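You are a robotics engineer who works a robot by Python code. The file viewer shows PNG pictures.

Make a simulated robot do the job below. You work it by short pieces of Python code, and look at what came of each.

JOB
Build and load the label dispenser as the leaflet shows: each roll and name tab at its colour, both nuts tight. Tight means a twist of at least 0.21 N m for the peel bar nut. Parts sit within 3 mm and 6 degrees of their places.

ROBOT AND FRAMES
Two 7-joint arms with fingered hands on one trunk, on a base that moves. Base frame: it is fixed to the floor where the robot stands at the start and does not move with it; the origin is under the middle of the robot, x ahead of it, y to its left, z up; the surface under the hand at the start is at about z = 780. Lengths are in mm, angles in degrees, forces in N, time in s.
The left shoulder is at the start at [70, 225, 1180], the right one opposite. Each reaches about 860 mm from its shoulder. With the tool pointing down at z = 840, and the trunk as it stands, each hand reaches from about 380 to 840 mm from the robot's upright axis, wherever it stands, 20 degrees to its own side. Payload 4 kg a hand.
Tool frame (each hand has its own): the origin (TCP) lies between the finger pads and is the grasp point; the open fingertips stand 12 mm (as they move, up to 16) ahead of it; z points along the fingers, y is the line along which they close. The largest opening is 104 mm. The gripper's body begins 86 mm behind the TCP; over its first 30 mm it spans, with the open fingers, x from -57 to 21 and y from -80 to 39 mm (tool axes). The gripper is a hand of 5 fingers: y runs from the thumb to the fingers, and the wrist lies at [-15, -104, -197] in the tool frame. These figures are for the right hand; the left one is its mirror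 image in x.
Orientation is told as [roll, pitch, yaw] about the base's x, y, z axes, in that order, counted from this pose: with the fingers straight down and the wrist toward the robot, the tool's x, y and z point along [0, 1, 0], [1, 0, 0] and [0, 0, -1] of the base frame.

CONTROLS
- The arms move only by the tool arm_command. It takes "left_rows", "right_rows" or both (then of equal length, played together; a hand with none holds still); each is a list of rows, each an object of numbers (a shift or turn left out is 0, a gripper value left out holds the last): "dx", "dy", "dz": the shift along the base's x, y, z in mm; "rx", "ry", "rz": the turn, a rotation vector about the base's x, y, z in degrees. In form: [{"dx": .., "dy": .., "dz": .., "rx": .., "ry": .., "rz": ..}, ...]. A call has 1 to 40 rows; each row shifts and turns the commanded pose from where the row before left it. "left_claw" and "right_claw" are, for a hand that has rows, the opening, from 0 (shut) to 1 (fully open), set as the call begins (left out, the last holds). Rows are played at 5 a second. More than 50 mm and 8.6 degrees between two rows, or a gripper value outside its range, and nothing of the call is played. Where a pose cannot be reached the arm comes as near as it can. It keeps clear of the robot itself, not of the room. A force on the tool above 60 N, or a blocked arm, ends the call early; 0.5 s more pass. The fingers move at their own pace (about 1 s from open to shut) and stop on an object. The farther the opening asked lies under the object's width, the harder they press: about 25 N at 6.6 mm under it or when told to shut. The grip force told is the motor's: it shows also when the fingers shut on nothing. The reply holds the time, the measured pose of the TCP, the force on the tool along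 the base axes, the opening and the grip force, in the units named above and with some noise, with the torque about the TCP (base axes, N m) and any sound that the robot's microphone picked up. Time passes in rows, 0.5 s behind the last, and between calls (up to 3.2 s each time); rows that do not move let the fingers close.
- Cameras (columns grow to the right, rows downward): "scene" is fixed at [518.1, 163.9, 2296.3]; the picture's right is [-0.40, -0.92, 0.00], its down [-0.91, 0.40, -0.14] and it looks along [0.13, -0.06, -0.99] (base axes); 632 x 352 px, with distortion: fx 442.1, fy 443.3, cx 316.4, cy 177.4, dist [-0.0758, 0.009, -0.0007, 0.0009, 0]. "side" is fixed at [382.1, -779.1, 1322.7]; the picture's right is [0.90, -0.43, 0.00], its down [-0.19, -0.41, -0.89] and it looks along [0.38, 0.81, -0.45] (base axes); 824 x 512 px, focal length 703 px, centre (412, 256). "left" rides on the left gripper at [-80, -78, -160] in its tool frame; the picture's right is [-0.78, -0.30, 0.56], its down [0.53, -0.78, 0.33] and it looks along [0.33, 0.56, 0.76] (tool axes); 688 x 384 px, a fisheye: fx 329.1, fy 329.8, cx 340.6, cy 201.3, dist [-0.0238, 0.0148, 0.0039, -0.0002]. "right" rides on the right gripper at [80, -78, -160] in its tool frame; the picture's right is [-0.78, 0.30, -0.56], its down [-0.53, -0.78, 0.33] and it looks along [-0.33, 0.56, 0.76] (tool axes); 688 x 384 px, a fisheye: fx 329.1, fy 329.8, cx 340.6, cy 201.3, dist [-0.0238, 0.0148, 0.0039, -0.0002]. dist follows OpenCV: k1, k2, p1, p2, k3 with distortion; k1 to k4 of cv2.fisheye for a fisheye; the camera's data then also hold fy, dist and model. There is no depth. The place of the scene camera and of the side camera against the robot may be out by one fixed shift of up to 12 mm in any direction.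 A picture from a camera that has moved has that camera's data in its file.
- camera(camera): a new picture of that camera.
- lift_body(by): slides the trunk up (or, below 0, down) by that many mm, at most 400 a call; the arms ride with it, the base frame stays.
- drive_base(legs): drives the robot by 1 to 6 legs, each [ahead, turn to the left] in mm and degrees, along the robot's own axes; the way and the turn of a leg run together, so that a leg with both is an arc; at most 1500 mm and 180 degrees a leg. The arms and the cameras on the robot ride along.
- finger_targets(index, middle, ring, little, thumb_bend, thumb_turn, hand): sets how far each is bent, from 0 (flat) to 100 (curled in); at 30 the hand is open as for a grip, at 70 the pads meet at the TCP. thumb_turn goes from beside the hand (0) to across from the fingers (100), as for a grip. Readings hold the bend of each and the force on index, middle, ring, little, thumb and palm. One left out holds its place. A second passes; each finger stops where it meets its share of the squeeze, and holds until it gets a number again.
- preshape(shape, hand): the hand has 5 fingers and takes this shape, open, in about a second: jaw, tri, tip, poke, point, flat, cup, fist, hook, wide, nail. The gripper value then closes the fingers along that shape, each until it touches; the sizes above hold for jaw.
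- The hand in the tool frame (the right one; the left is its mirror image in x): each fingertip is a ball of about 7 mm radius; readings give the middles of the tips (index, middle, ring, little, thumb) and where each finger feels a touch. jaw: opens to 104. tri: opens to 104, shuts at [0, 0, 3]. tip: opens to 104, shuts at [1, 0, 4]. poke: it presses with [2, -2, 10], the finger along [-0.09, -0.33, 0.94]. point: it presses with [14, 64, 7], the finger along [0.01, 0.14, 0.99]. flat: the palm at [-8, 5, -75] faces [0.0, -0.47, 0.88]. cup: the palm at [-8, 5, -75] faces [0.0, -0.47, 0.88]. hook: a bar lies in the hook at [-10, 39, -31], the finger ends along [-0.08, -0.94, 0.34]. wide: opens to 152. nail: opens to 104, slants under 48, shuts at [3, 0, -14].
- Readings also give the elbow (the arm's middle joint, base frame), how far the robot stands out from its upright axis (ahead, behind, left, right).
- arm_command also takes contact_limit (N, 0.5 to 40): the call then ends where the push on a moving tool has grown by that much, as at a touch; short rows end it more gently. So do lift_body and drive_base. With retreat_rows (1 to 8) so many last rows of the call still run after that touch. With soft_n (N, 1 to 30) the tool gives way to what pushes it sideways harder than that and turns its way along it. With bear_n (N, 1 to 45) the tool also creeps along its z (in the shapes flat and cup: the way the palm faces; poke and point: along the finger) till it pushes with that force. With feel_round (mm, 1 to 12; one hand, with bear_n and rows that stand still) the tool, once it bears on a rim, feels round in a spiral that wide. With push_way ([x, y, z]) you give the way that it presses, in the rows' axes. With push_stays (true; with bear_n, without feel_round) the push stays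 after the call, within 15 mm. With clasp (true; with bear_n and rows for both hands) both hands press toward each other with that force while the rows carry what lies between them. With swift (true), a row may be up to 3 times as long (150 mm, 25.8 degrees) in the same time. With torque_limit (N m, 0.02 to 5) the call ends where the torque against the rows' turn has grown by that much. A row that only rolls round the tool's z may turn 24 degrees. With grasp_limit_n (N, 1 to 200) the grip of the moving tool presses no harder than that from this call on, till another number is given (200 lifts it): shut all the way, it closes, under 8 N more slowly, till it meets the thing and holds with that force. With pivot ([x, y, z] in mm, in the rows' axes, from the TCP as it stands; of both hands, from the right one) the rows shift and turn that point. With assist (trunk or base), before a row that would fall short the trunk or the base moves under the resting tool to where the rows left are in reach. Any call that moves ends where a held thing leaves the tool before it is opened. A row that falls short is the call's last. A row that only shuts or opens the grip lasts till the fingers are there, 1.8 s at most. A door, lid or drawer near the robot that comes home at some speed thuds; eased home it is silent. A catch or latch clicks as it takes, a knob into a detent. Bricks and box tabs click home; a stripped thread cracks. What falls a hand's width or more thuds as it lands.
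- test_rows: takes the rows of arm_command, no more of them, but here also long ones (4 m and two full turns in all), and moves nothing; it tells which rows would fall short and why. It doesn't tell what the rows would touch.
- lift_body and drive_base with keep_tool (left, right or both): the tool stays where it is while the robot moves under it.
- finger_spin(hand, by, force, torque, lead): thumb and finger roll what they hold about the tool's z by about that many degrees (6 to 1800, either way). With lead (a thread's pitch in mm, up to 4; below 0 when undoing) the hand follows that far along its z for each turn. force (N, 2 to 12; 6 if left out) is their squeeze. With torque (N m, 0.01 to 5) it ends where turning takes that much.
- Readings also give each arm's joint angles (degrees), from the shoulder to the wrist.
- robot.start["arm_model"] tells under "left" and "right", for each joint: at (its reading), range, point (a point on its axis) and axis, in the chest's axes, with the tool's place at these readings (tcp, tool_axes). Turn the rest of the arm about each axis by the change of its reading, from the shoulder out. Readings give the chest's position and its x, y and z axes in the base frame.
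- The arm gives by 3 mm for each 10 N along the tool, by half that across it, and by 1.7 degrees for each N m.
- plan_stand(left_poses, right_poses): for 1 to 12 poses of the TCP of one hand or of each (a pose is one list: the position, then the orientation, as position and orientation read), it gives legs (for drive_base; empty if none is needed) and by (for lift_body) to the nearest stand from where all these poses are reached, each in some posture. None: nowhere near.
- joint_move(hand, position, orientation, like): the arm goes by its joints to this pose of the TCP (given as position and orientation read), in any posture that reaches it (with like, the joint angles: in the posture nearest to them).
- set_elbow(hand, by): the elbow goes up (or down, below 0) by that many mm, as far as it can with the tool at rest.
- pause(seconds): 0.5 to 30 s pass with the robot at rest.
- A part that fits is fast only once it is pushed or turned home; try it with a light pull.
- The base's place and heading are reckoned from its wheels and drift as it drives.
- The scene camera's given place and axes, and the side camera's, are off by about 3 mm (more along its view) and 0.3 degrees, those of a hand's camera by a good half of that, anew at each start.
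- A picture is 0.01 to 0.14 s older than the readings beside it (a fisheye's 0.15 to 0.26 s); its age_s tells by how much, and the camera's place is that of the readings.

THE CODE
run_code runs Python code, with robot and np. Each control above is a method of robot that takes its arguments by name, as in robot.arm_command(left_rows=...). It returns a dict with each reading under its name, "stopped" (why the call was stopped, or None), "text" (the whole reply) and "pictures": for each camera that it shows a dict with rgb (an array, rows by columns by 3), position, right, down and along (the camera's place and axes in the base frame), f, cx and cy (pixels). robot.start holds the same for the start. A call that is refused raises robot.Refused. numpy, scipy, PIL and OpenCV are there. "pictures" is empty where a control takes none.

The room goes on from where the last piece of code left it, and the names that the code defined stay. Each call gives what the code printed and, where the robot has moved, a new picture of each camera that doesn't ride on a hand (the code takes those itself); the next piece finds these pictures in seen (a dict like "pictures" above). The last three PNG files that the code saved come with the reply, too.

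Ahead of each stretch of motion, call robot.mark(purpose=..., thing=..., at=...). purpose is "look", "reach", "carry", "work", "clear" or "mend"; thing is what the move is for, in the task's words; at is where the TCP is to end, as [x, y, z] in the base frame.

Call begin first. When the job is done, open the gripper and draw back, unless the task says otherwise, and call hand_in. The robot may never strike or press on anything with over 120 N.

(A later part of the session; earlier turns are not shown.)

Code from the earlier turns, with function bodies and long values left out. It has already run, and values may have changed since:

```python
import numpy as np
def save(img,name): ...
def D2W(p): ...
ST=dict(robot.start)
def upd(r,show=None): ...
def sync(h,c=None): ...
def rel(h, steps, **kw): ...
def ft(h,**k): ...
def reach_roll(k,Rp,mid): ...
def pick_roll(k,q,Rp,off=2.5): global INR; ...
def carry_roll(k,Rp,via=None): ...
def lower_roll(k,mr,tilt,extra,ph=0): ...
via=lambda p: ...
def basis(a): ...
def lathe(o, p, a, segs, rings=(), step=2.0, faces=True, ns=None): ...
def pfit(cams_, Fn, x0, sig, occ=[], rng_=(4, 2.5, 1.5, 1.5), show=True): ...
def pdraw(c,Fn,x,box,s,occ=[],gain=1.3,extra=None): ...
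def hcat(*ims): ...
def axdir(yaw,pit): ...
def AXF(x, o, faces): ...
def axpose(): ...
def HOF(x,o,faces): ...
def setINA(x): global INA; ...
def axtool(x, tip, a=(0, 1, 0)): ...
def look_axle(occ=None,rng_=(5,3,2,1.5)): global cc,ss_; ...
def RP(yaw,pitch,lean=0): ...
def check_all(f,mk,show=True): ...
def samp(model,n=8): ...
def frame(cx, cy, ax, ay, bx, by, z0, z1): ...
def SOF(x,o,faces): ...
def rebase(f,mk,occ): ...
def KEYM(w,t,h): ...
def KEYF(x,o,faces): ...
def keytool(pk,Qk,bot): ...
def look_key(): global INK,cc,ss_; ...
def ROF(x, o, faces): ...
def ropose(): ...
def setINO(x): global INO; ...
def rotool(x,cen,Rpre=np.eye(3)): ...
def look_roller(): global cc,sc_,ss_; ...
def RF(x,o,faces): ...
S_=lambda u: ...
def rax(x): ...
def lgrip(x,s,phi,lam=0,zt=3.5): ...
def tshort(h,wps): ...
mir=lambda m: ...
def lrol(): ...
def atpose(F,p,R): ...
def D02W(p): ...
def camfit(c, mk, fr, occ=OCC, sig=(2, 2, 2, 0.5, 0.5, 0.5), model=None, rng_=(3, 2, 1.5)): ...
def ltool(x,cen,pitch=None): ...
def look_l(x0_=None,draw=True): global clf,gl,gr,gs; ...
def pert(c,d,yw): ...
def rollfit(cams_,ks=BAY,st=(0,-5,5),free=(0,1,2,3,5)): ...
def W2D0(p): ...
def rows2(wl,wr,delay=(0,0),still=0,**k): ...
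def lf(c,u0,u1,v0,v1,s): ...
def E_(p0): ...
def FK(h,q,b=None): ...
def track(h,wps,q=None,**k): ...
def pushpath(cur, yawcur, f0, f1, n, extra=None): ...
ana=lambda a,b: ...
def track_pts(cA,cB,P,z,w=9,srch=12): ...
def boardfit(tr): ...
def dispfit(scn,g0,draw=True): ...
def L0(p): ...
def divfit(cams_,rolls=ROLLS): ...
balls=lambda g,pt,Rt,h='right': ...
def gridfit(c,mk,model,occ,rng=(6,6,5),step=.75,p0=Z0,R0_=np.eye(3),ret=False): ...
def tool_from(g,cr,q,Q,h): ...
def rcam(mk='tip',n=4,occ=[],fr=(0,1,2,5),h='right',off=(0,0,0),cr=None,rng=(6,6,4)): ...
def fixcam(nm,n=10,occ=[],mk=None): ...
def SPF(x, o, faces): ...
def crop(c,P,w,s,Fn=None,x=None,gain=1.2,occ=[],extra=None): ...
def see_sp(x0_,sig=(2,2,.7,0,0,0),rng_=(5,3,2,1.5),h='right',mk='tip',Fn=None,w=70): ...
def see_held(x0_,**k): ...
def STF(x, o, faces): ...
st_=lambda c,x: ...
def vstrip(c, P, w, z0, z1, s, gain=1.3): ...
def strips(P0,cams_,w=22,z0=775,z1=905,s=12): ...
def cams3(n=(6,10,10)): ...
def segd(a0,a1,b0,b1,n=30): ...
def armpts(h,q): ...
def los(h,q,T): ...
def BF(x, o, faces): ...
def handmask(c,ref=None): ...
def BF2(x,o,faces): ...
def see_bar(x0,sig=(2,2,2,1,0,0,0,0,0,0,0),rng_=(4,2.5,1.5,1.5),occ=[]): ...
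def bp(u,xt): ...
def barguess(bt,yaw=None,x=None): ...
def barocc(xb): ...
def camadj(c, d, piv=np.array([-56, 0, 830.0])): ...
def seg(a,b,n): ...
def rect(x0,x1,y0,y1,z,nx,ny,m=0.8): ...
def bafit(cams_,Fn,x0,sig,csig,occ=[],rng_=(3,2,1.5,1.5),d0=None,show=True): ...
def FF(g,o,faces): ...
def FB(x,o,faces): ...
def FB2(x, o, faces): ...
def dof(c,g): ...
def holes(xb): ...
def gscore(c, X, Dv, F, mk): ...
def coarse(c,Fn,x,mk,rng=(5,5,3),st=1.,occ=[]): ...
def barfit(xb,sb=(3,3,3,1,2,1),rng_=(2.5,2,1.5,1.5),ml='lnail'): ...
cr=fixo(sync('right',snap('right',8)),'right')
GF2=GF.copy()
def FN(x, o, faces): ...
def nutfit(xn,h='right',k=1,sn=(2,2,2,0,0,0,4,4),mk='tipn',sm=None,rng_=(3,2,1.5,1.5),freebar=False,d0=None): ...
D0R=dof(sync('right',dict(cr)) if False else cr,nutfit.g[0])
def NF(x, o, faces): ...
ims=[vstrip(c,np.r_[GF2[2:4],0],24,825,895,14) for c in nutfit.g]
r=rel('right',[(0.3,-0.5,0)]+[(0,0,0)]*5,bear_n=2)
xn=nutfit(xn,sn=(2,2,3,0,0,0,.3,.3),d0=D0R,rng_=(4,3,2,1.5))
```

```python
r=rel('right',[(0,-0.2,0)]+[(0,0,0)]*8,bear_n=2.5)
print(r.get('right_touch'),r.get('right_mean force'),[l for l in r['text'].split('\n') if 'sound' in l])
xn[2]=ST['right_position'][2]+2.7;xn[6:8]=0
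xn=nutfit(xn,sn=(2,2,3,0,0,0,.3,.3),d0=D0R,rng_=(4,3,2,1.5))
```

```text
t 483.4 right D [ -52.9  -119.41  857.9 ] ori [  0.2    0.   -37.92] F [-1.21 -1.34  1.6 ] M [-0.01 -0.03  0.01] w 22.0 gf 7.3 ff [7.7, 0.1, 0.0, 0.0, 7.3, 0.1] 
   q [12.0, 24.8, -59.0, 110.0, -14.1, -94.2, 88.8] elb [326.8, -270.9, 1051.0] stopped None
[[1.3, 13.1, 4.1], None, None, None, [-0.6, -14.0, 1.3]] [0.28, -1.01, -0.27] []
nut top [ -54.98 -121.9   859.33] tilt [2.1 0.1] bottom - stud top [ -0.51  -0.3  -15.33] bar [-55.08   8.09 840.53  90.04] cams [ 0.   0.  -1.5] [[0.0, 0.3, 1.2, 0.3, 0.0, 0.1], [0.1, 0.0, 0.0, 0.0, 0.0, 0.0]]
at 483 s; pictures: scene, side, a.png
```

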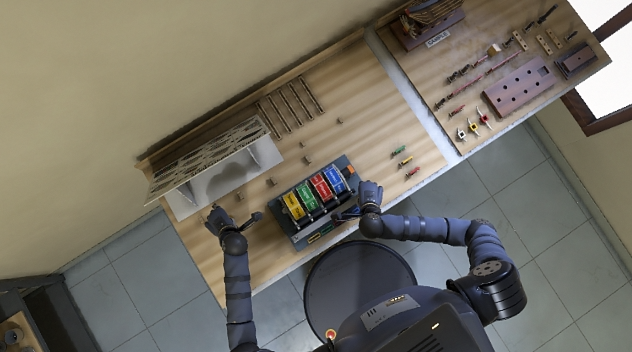

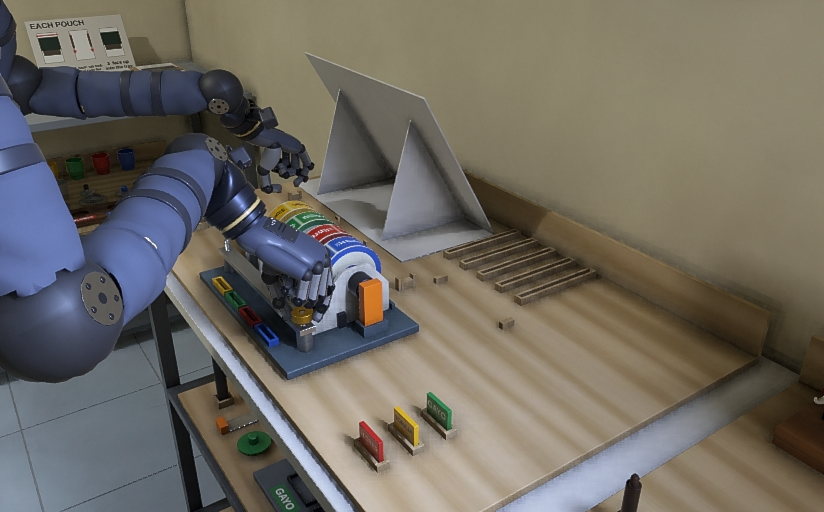

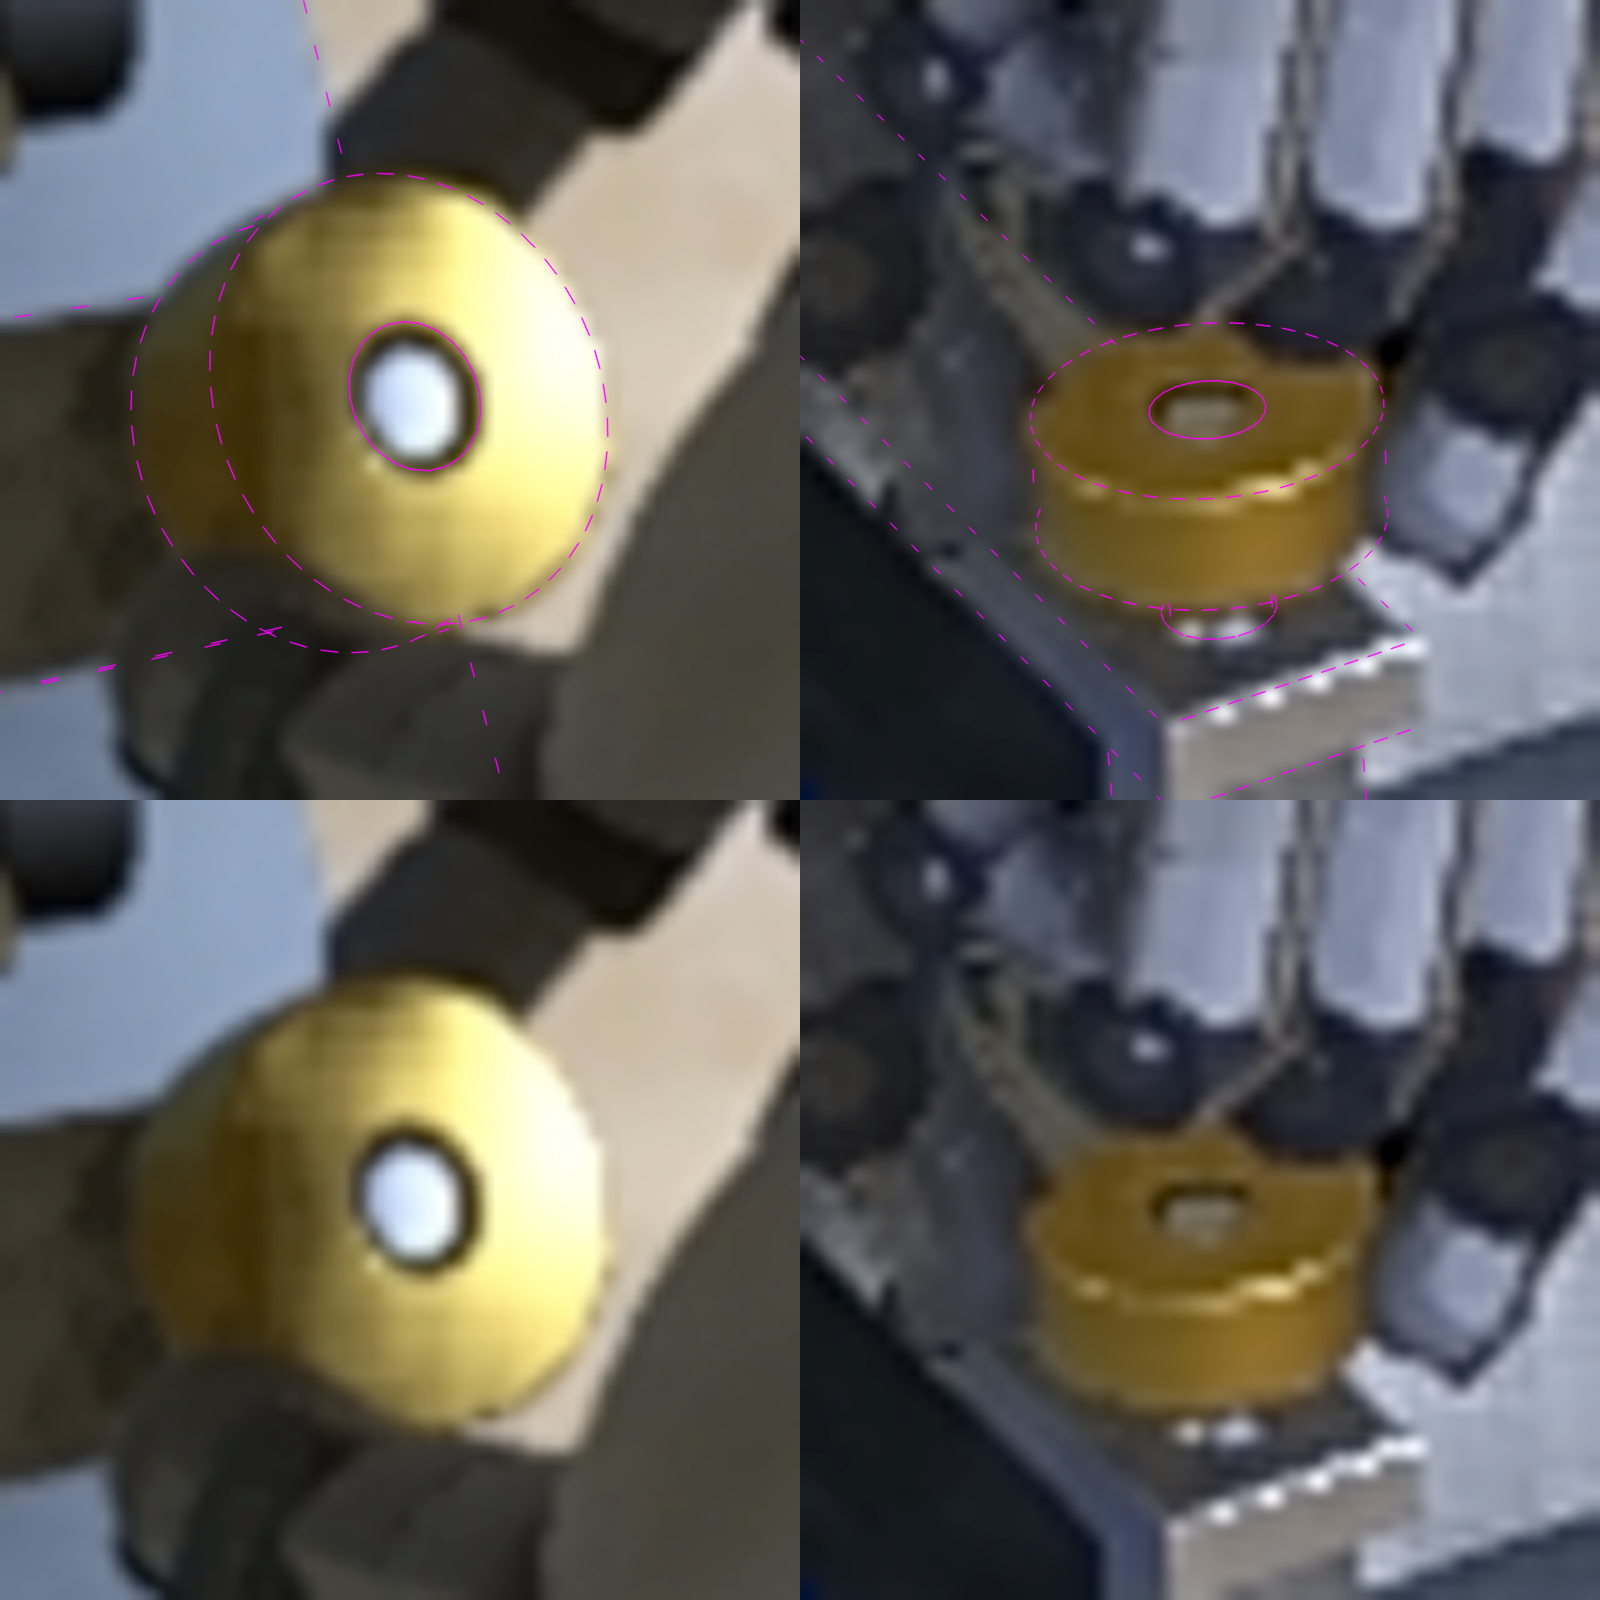

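```python
r=rel('right',[(0,-0.3,0)]+[(0,0,0)]*3,bear_n=2.5)
print(r.get('right_mean force'),[l for l in r['text'].split('\n') if 'sound' in l])
xn[2]=ST['right_position'][2]+2;xn[6:8]=0
xn=nutfit(xn,sn=(2,2,3,0,0,0,.3,.3),d0=D0R,rng_=(4,3,2,1.5));z_before=xn[2]
assert r['right_mean force'][2]>0.8
robot.mark(purpose="work",thing="screw the right nut tight",at=[float(a) for a in D2W([-54,-121,853])])
r=upd(robot.finger_spin(hand='right',by=360,force=6,torque=0.15,lead=1.25),'right');print(r['text'])
```

```text
t 484.3 right D [ -53.01 -119.5   857.9 ] ori [  0.1    0.   -37.92] F [ 0.52 -0.58  3.  ] M [-0.01 -0.06  0.  ] w 22.0 gf 8.1 ff [7.6, 0.1, 0.0, 0.0, 7.2, 0.0] 
   q [12.0, 24.8, -58.9, 110.1, -14.1, -94.2, 88.8] elb [326.8, -270.9, 1051.0] stopped None
[0.09, -1.12, 2.68] []
nut top [ -54.94 -121.99  859.31] tilt [1.9 0.1] bottom - stud top [ -0.4   -0.37 -15.35] bar [-55.08   8.09 840.53  90.04] cams [ 0.   0.  -1.5] [[0.2, 0.4, 1.0, 0.2, -0.1, 0.1], [0.1, 0.0, -0.0, 0.0, 0.0, 0.0]]
t 504.8 right D [ -51.57 -119.31  856.1 ] ori [  0.2    0.   -38.02] F [0.82 0.08 0.9 ] M [-0.02 -0.03  0.01] w 30.5 gf 0.0 ff [0.0, 0.0, 0.1, 0.0, 0.0, 0.0] 
   q [11.9, 24.8, -59.0, 109.9, -14.2, -94.0, 88.9] elb [324.6, -268.4, 1048.0] stopped None
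time_s: 504.8
left_position: [687.2, 396.6, 844.3]
left_orientation: [-0.1, 0.2, 20.5]
left_ft_force: [0.4, -0.4, 0.4]
left_moment: [0.02, -0.02, 0.02]
left_grip_width: 27.7
left_grip_force: 0.1
left_shape: nail
left_bend: [71.0, 93.0, 95.0, 96.0, 50.0, 100.0]
left_finger forces: [0.0, 0.0, 0.0, 0.1, 0.1, 0.0]
left_fingertips: [[-1.7, 21.6, -13.6], [8.5, -4.1, -46.6], [24.8, -6.8, -55.5], [36.1, -7.8, -62.9], [-0.9, -21.3, -14.5]]
left_joint angles: [5.8, 31.0, -20.4, 94.6, 5.4, -61.7, 46.3]
left_elbow: [288.8, 463.5, 1063.4]
right_position: [576.6, -37.8, 856.1]
right_orientation: [0.2, 0.0, -29.7]
right_ft_force: [0.8, 0.2, 0.9]
right_moment: [-0.02, -0.03, 0.01]
right_grip_width: 30.5
right_grip_force: 0.0
right_shape: tip
right_bend: [60.0, 95.0, 97.0, 99.0, 60.0, 100.0]
right_finger forces: [0.0, 0.0, 0.1, 0.0, 0.0, 0.0]
right_fingertips: [[7.8, 19.8, 4.2], [-9.4, -3.2, -51.2], [-23.9, -7.1, -59.1], [-36.6, -7.2, -65.4], [-7.3, -22.5, 3.2]]
right_joint angles: [11.9, 24.8, -59.0, 109.9, -14.2, -94.0, 88.9]
right_elbow: [324.6, -268.4, 1048.0]
trunk travel left (down, up): [-843.0, 97.0]
robot x, y, heading: [173.9, 77.5, 0.8]
stands out: [578.0, 270.0, 465.0, 421.0]
chest position: [176.9, 76.1, 1347.8]
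chest axes: [[0.9999, 0.0133, -0.0001], [-0.0133, 0.9999, -0.0002], [0.0001, 0.0002, 1.0]]
fingers rolled: 362.0
strokes: 10
at 505 s; pictures: scene, side, a.png
```

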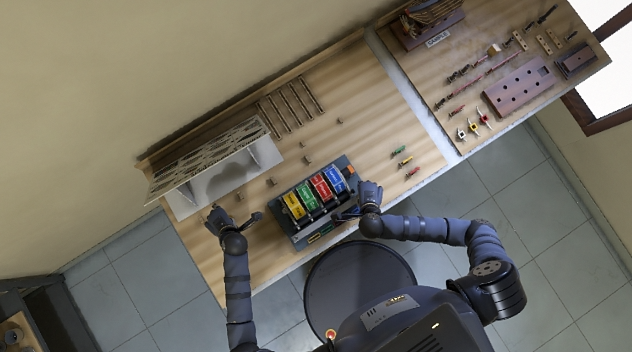

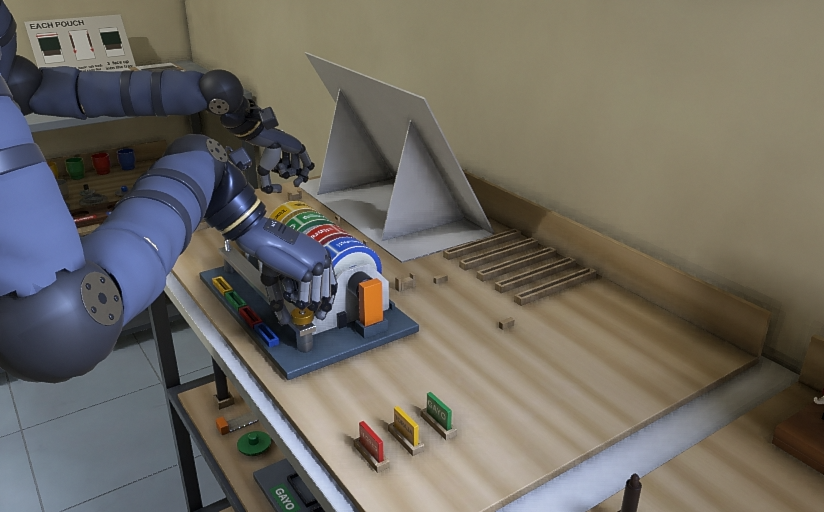

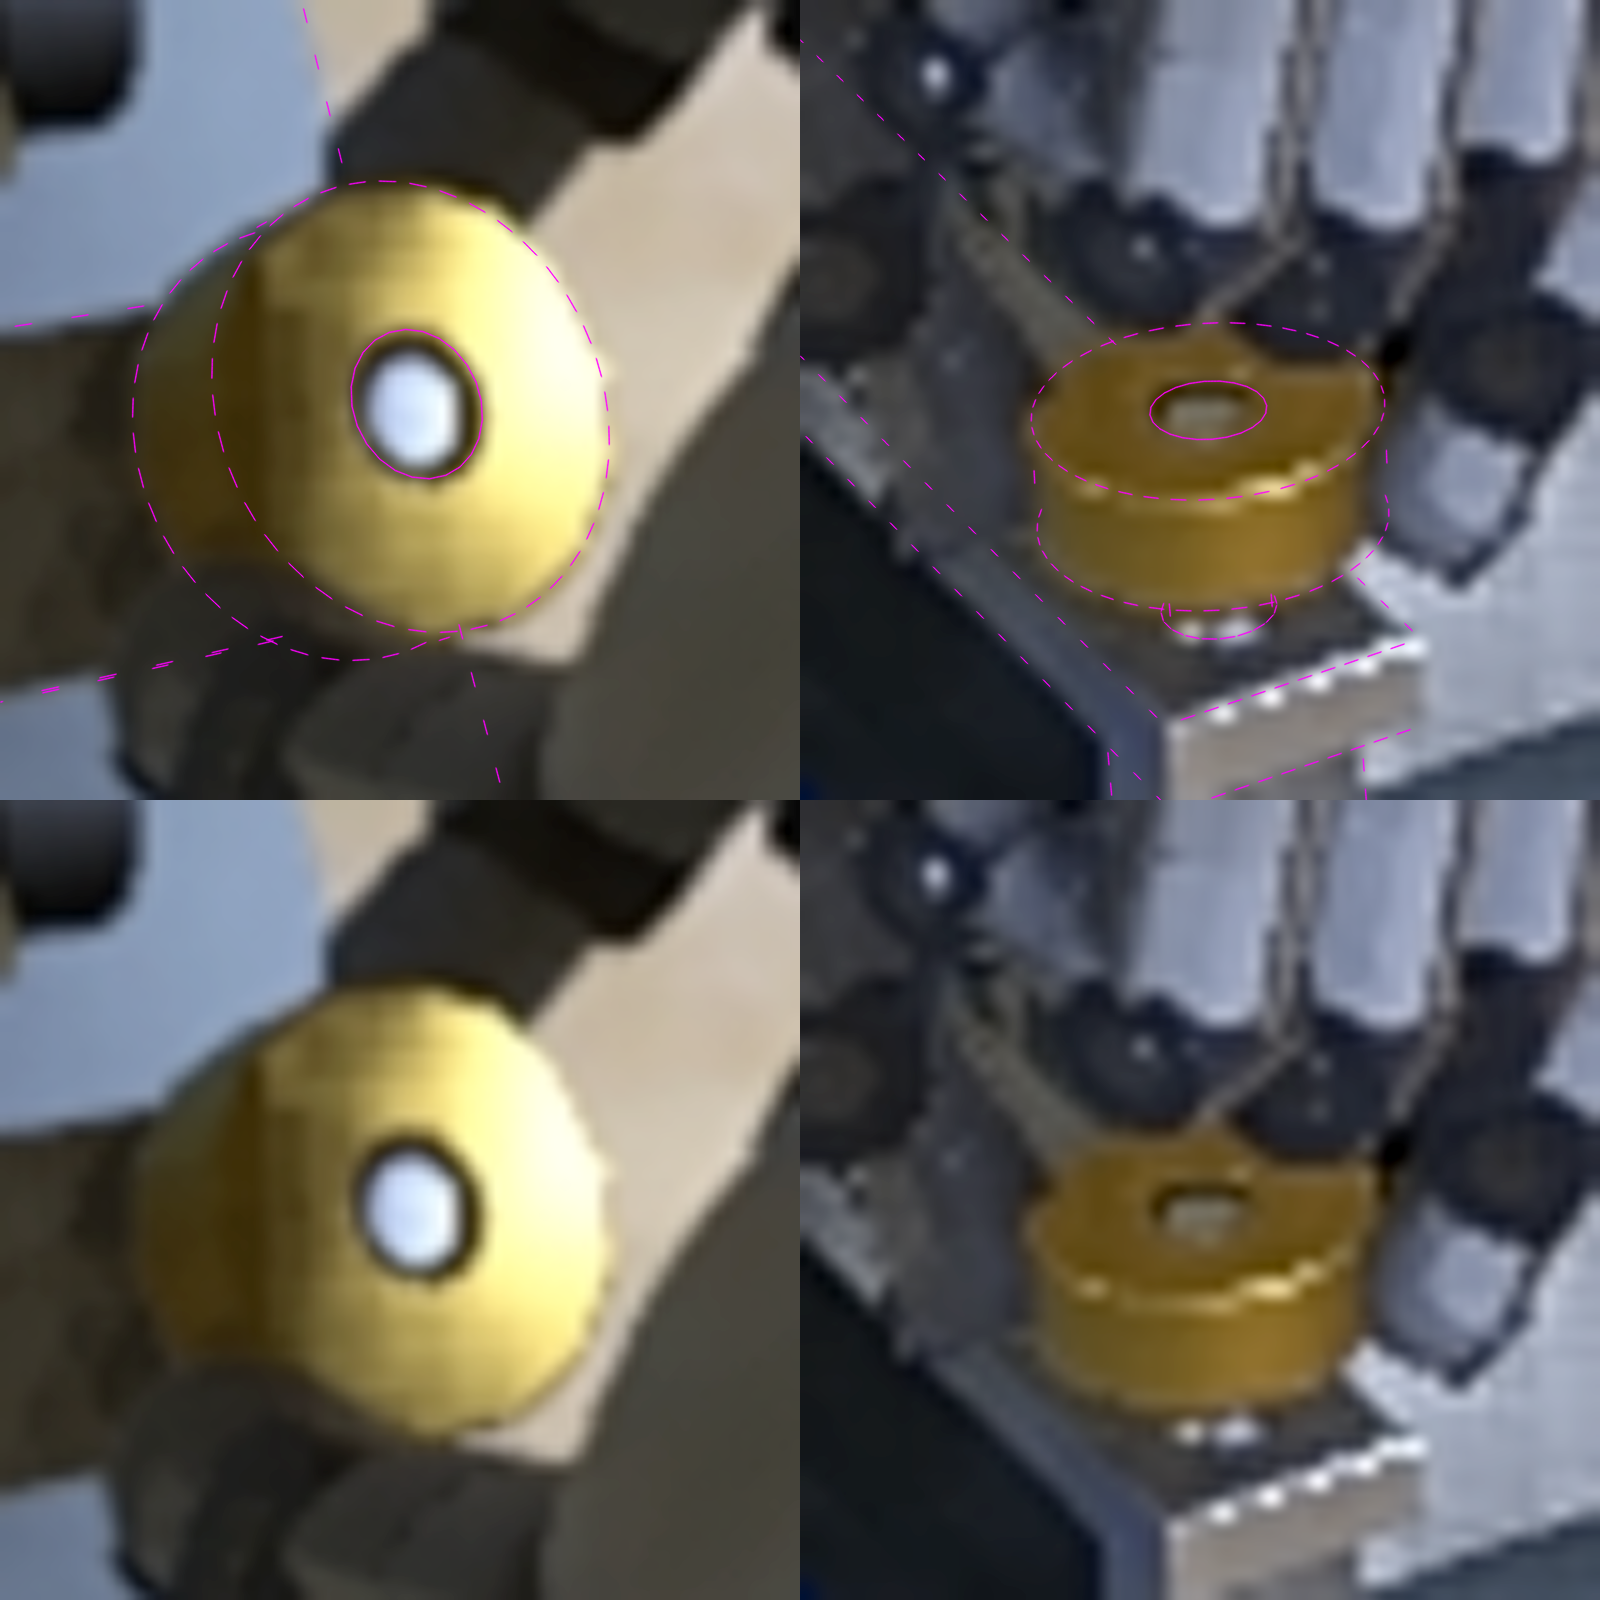

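```python
g_before=nutfit.g
xn[2]-=1.2;xn[6:8]=0
xn=nutfit(xn,sn=(2,2,3,0,0,0,.3,.3),d0=D0R,rng_=(3,2,1.5))
P0=np.r_[GF2[2:4],0]
save(hcat(vstrip(g_before[1],P0,22,830,872,20)[0],vstrip(nutfit.g[1],P0,22,830,872,20)[0]),'b.png')
```

```text
nut top [ -55.24 -121.7   858.22] tilt [-0.2  0.2] bottom - stud top [ -0.14  -0.14 -16.44] bar [-55.08   8.09 840.53  90.04] cams [ 0.   0.  -1.5] [[0.0, -0.3, 0.2, 0.3, -0.1, 0.1], [0.0, 0.0, 0.0, 0.0, 0.0, 0.0]]
at 505 s; pictures: a.png, b.png
```

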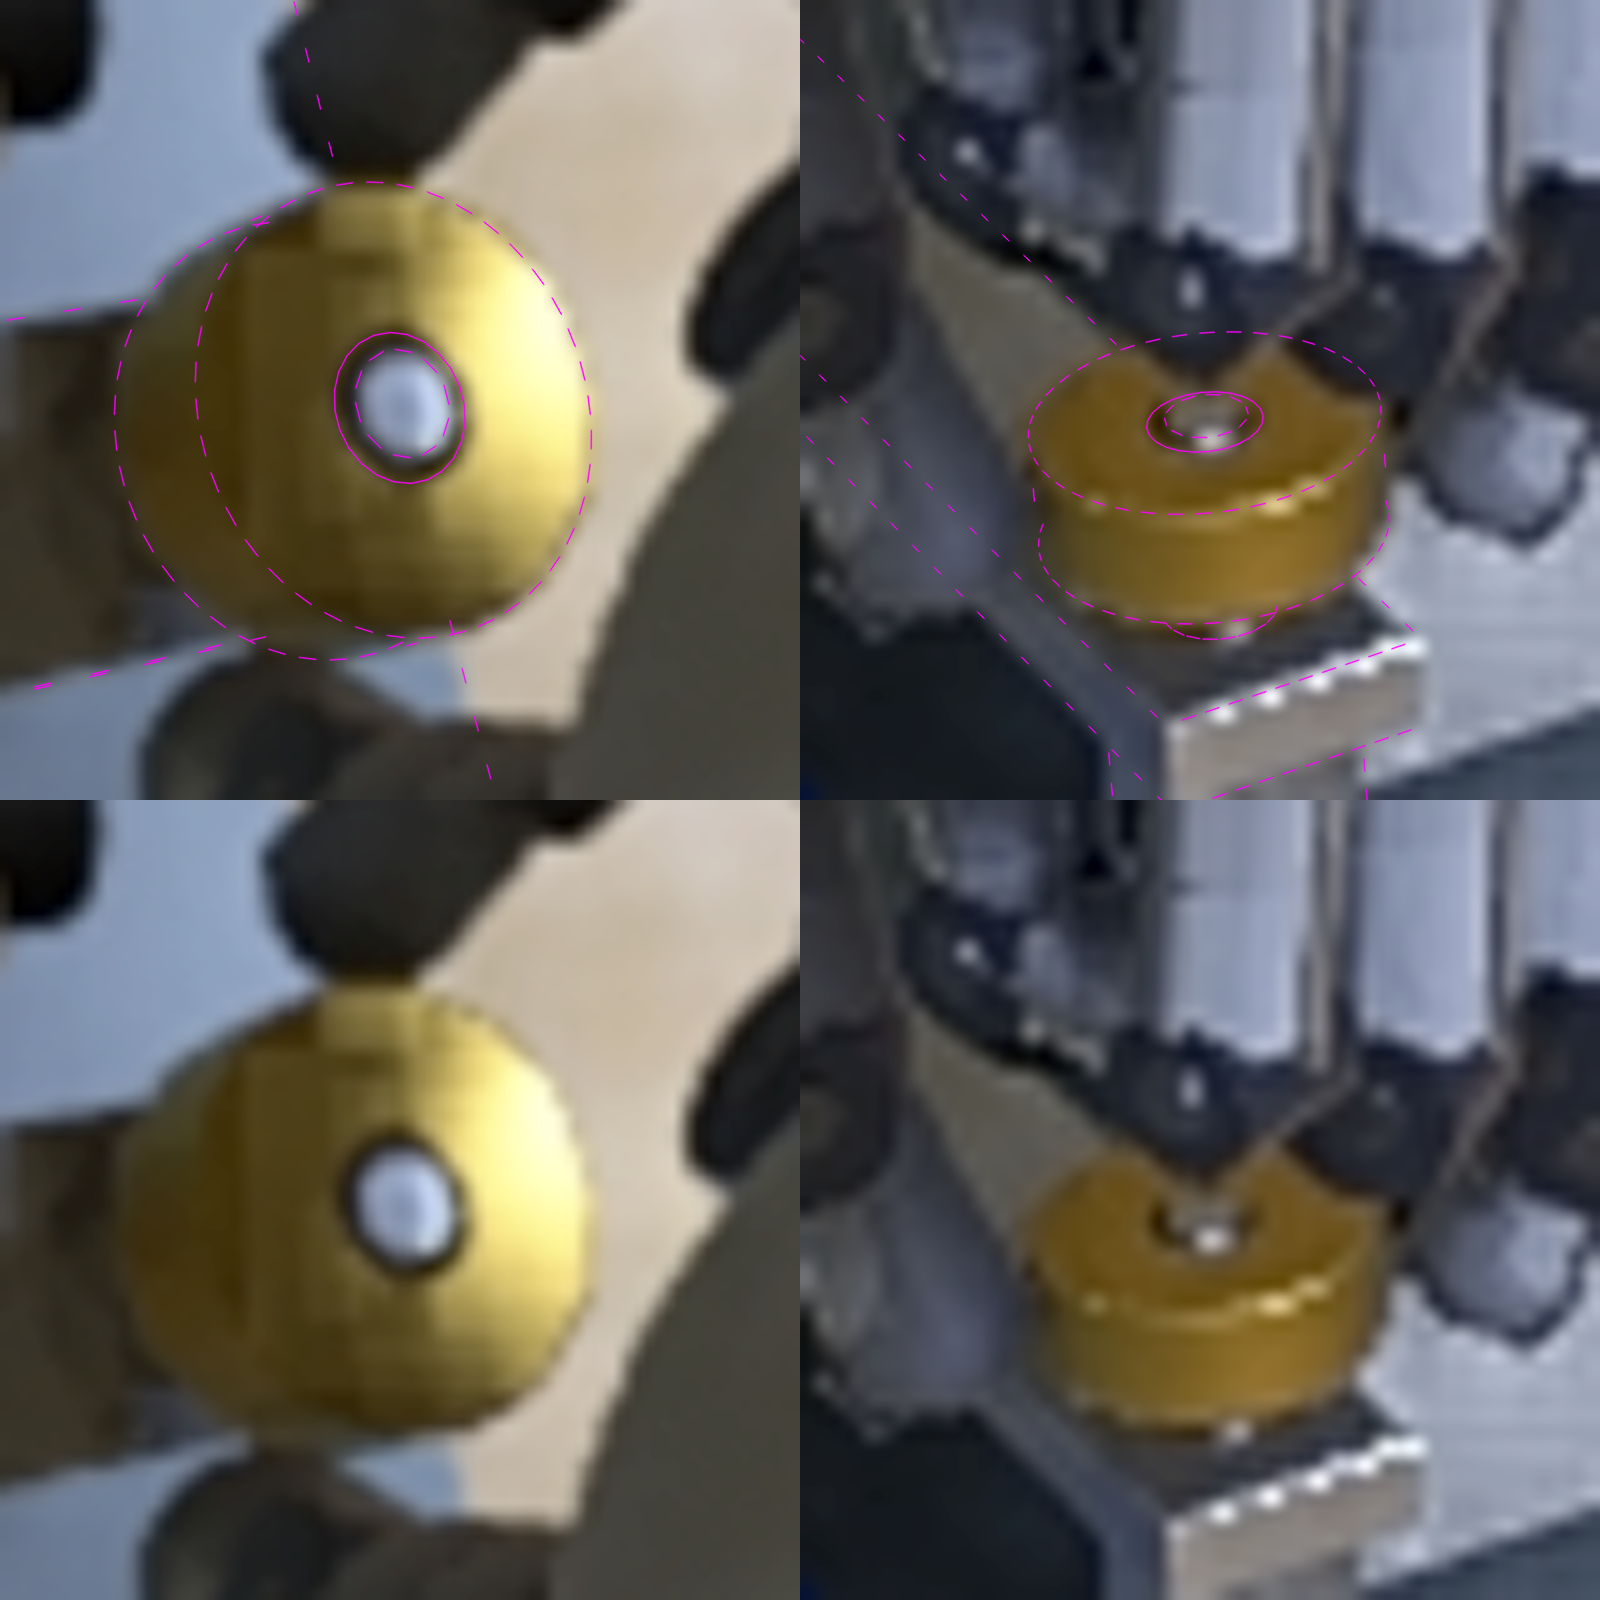

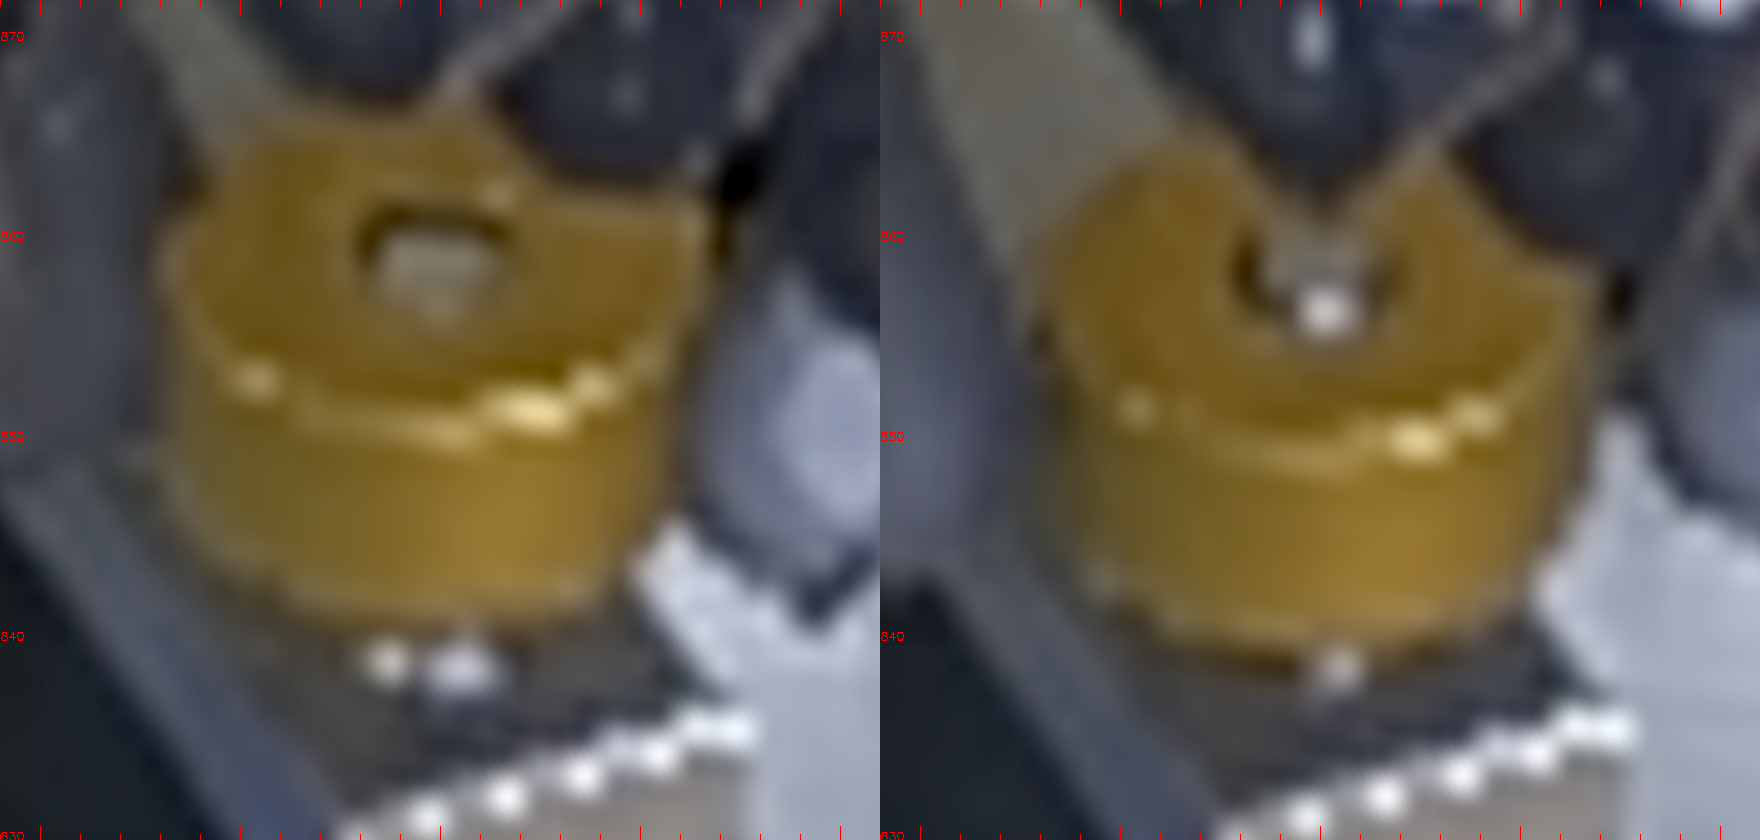

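```python
r=upd(robot.finger_spin(hand='right',by=1400,force=8,torque=0.28,lead=1.25),'right');print(r['text'].split('chest axes')[1]);print([l for l in r['text'].split('\n') if 'sound' in l])
g_before=nutfit.g
xn[2]-=2.5;xn[6:8]=0
xn=nutfit(xn,sn=(2,2,3,0,0,0,.3,.3),d0=D0R,rng_=(4,2,1.5))
save(hcat(vstrip(g_before[1],P0,22,830,872,20)[0],vstrip(nutfit.g[1],P0,22,830,872,20)[0]),'b.png')
```

```text
t 566.4 right D [ -51.59 -118.09  851.4 ] ori [ -0.1    0.1  -38.12] F [ 0.34  0.25 -1.  ] M [-0.01 -0.02 -0.01] w 32.1 gf 0.2 ff [0.1, 0.0, 0.0, 0.0, 0.1, 0.0] 
   q [11.9, 24.4, -59.1, 108.9, -14.4, -93.8, 89.1] elb [328.2, -267.2, 1052.0] stopped None
: [[0.9999, 0.0133, 0.0], [-0.0133, 0.9999, 0.0], [0.0, 0.0, 1.0]]
fingers rolled: 1121.0
strokes: 30
[]
nut top [ -55.57 -121.73  855.52] tilt [-0.1  0.2] bottom - stud top [ -0.47  -0.17 -19.14] bar [-55.08   8.09 840.53  90.04] cams [ 0.   0.  -1.5] [[-0.5, -0.2, 1.4, 0.3, -0.7, 0.2], [-0.1, 0.0, 0.0, 0.0, 0.0, 0.0]]
at 566 s; pictures: scene, side, a.png, b.png
```

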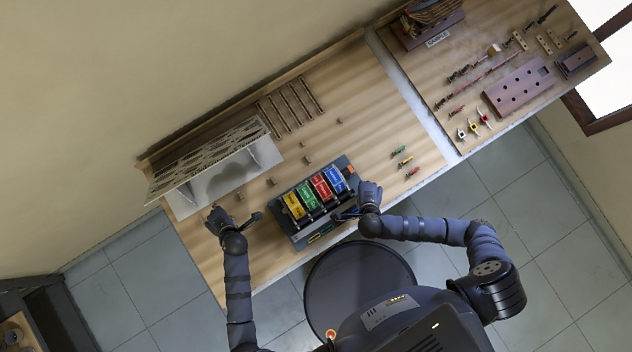

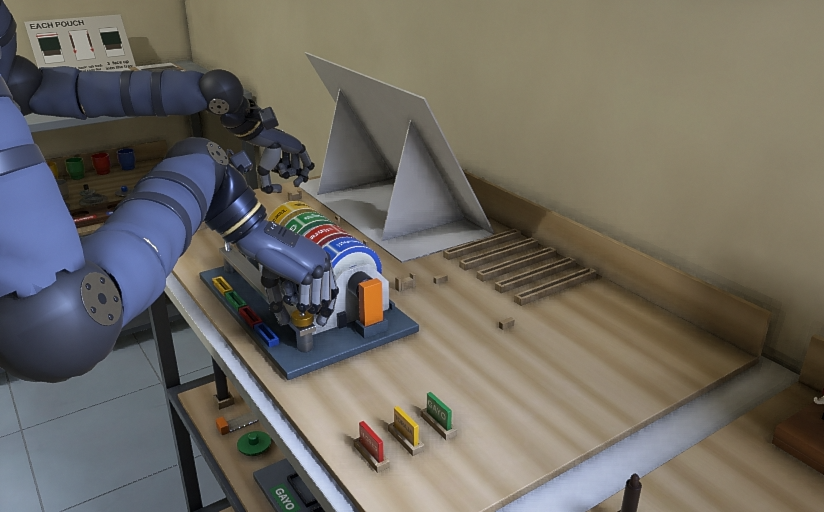

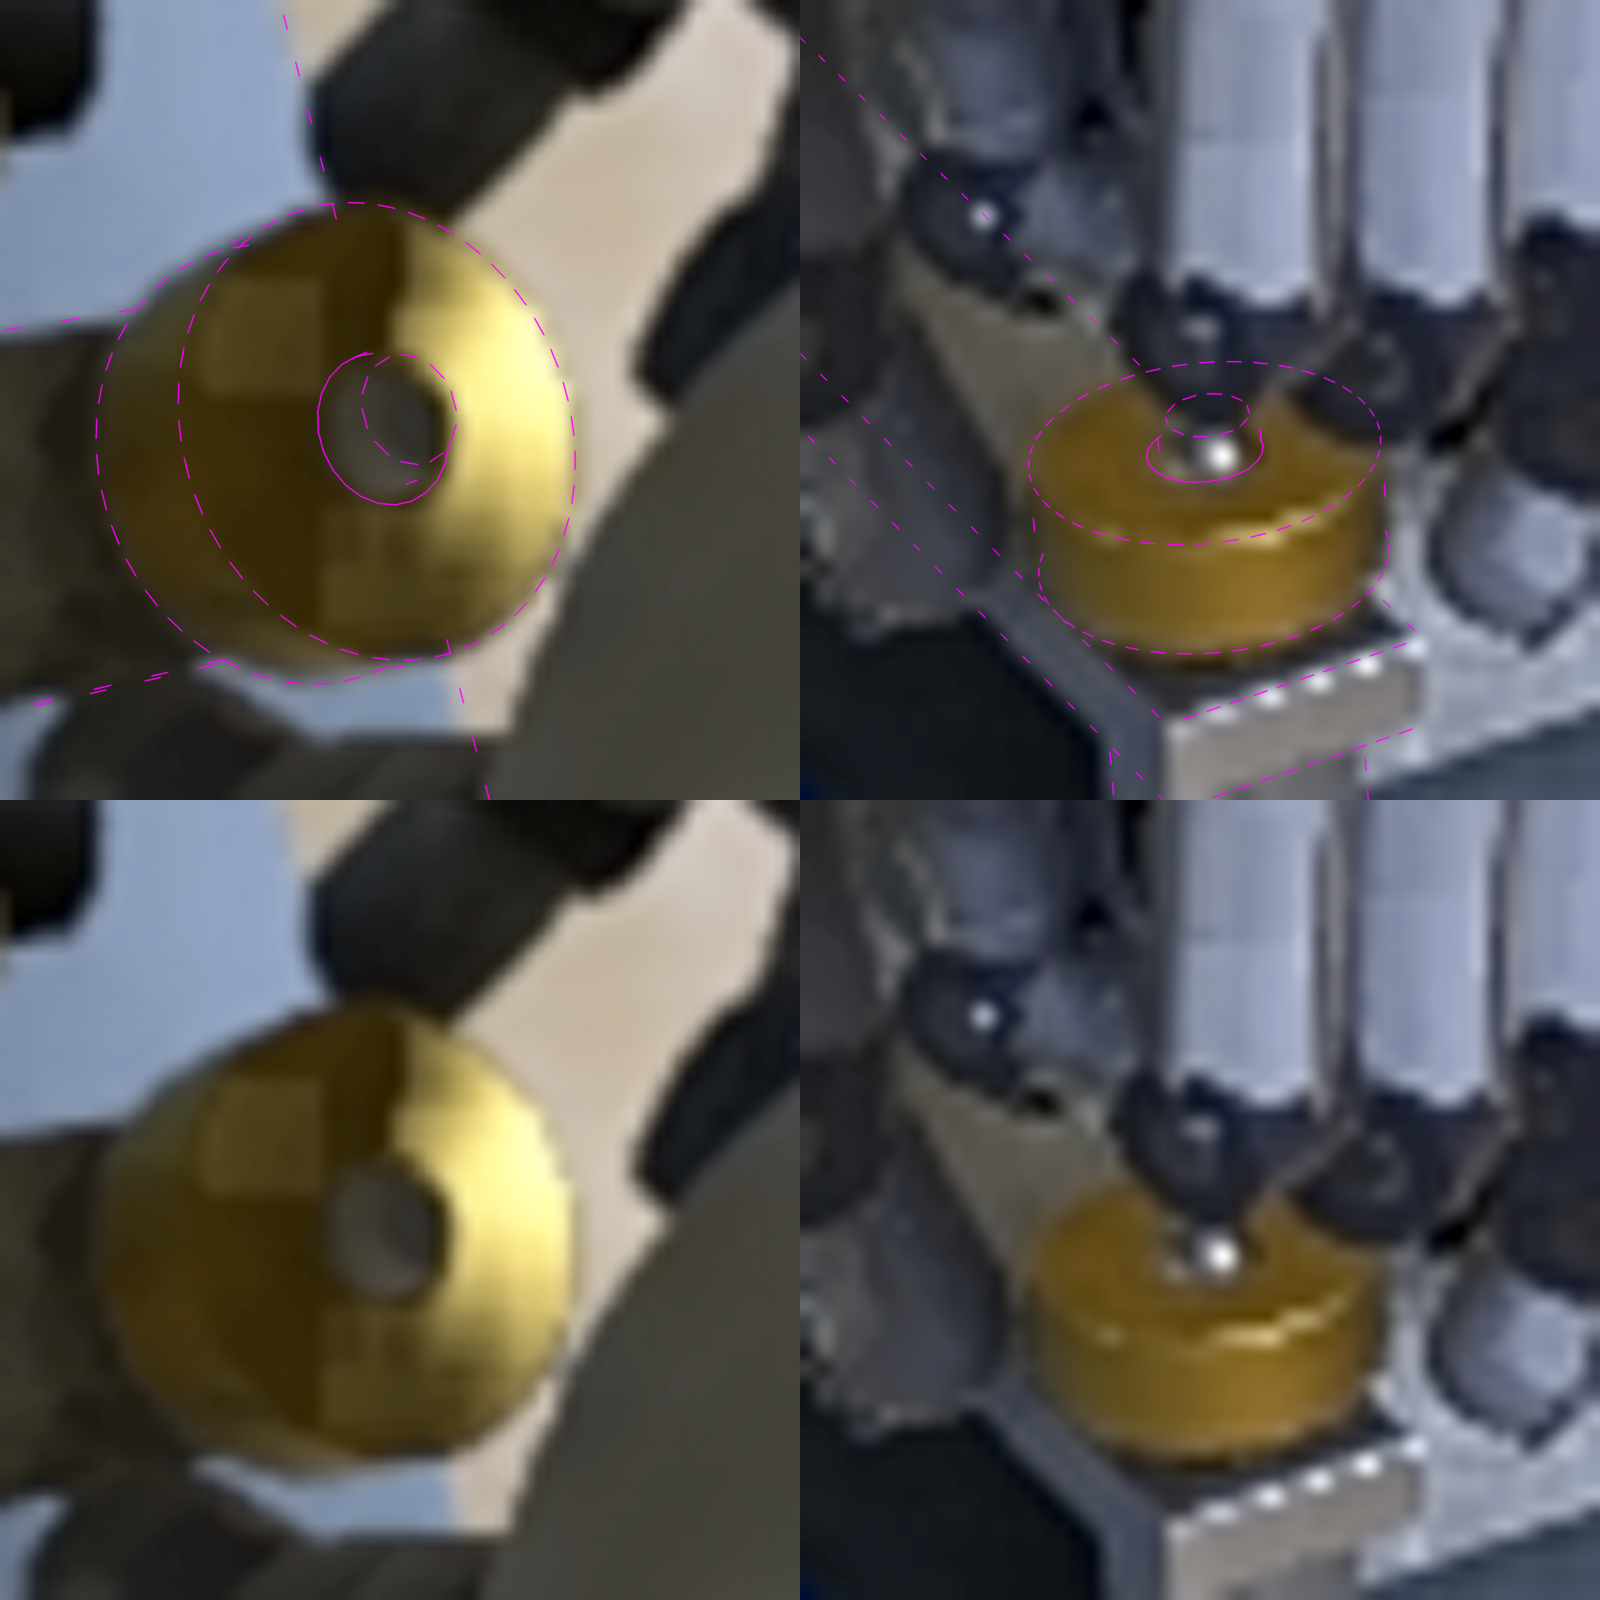

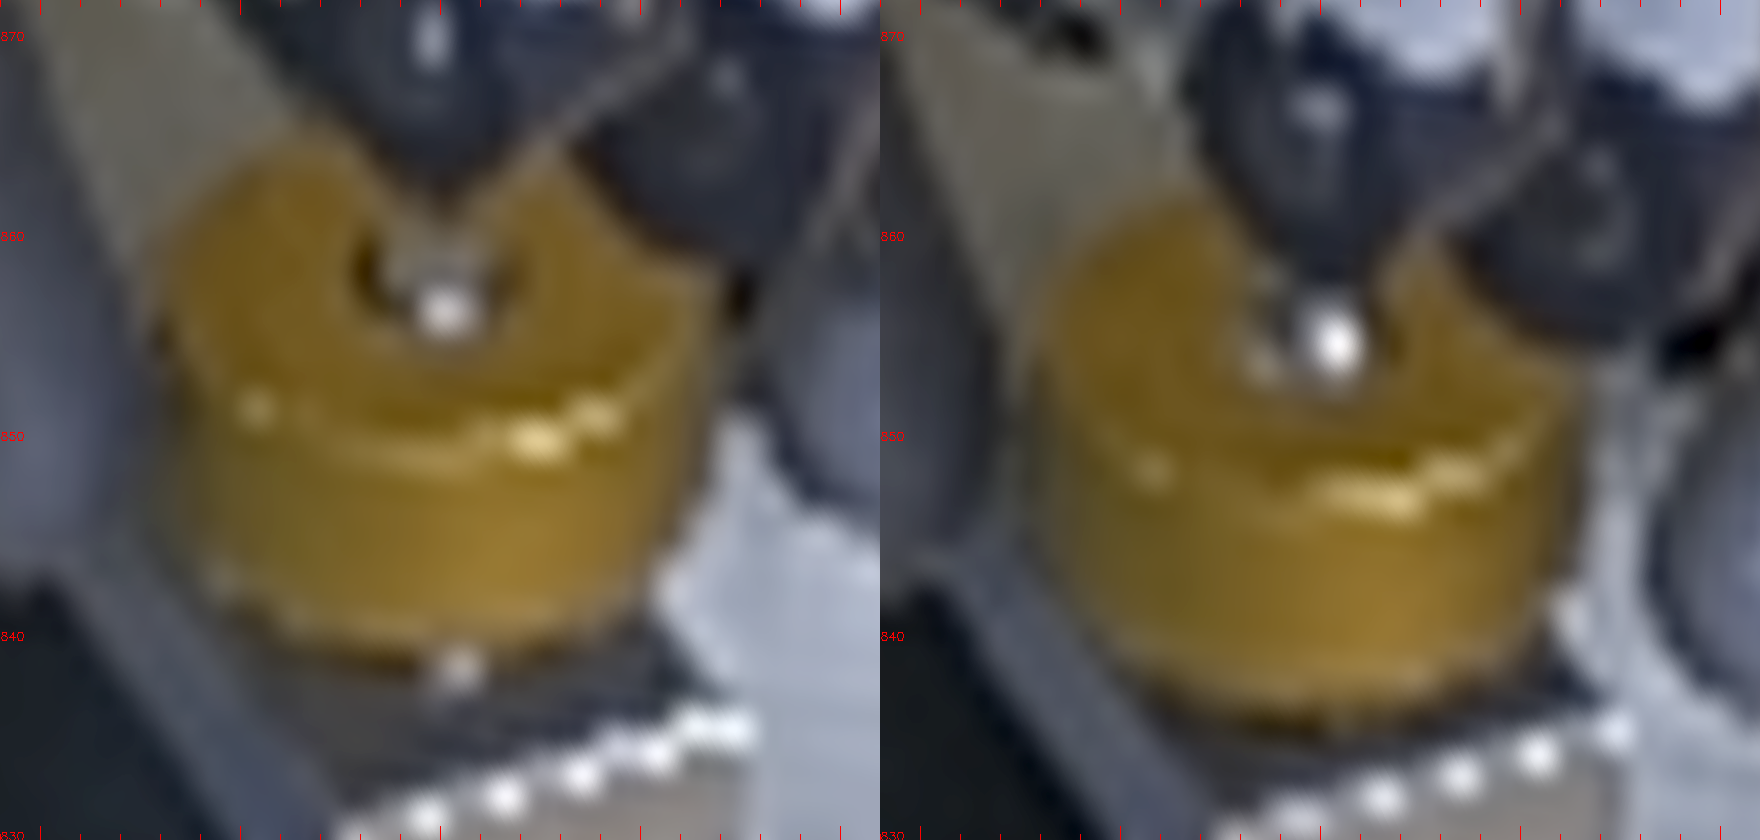

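```python
r=rel('right',[(0,-0.3,2)],show=False)
r=upd(robot.finger_spin(hand='right',by=450,force=8,torque=0.28,lead=0.9),'right');print(r['text'].split('chest axes')[1]);print([l for l in r['text'].split('\n') if 'sound' in l])
g_before=nutfit.g
xn[6:8]=0
xn=nutfit(xn,sn=(2,2,3,0,0,0,.3,.3),d0=D0R,rng_=(4,2,1.5))
save(hcat(vstrip(g_before[1],P0,22,830,872,20)[0],vstrip(nutfit.g[1],P0,22,830,872,20)[0]),'b.png')
```

```text
t 615.1 right D [ -54.34 -115.46  852.3 ] ori [ -1.2   -0.4  -48.12] F [ 0.27  0.47 -0.4 ] M [0.04 0.01 0.  ] w 33.0 gf 0.0 ff [0.7, 0.0, 0.1, 0.1, 0.0, 0.0] 
   q [-3.1, 6.1, -38.4, 105.8, -34.1, -92.2, 75.4] elb [247.1, -168.7, 1018.5] stopped None
: [[0.9999, 0.0134, -0.0001], [-0.0134, 0.9999, -0.0001], [0.0001, 0.0001, 1.0]]
fingers rolled: 450.0
strokes: 13
[]
nut top [ -55.49 -122.13  855.71] tilt [-0.3 -1.2] bottom - stud top [ -0.34  -0.17 -18.95] bar [-55.08   8.09 840.53  90.04] cams [ 0.   0.  -1.5] [[0.0, 0.7, 1.8, 0.5, -0.7, 0.2], [-0.2, 0.0, 0.1, 0.0, 0.0, 0.0]]
at 615 s; pictures: scene, side, a.png, b.png
```

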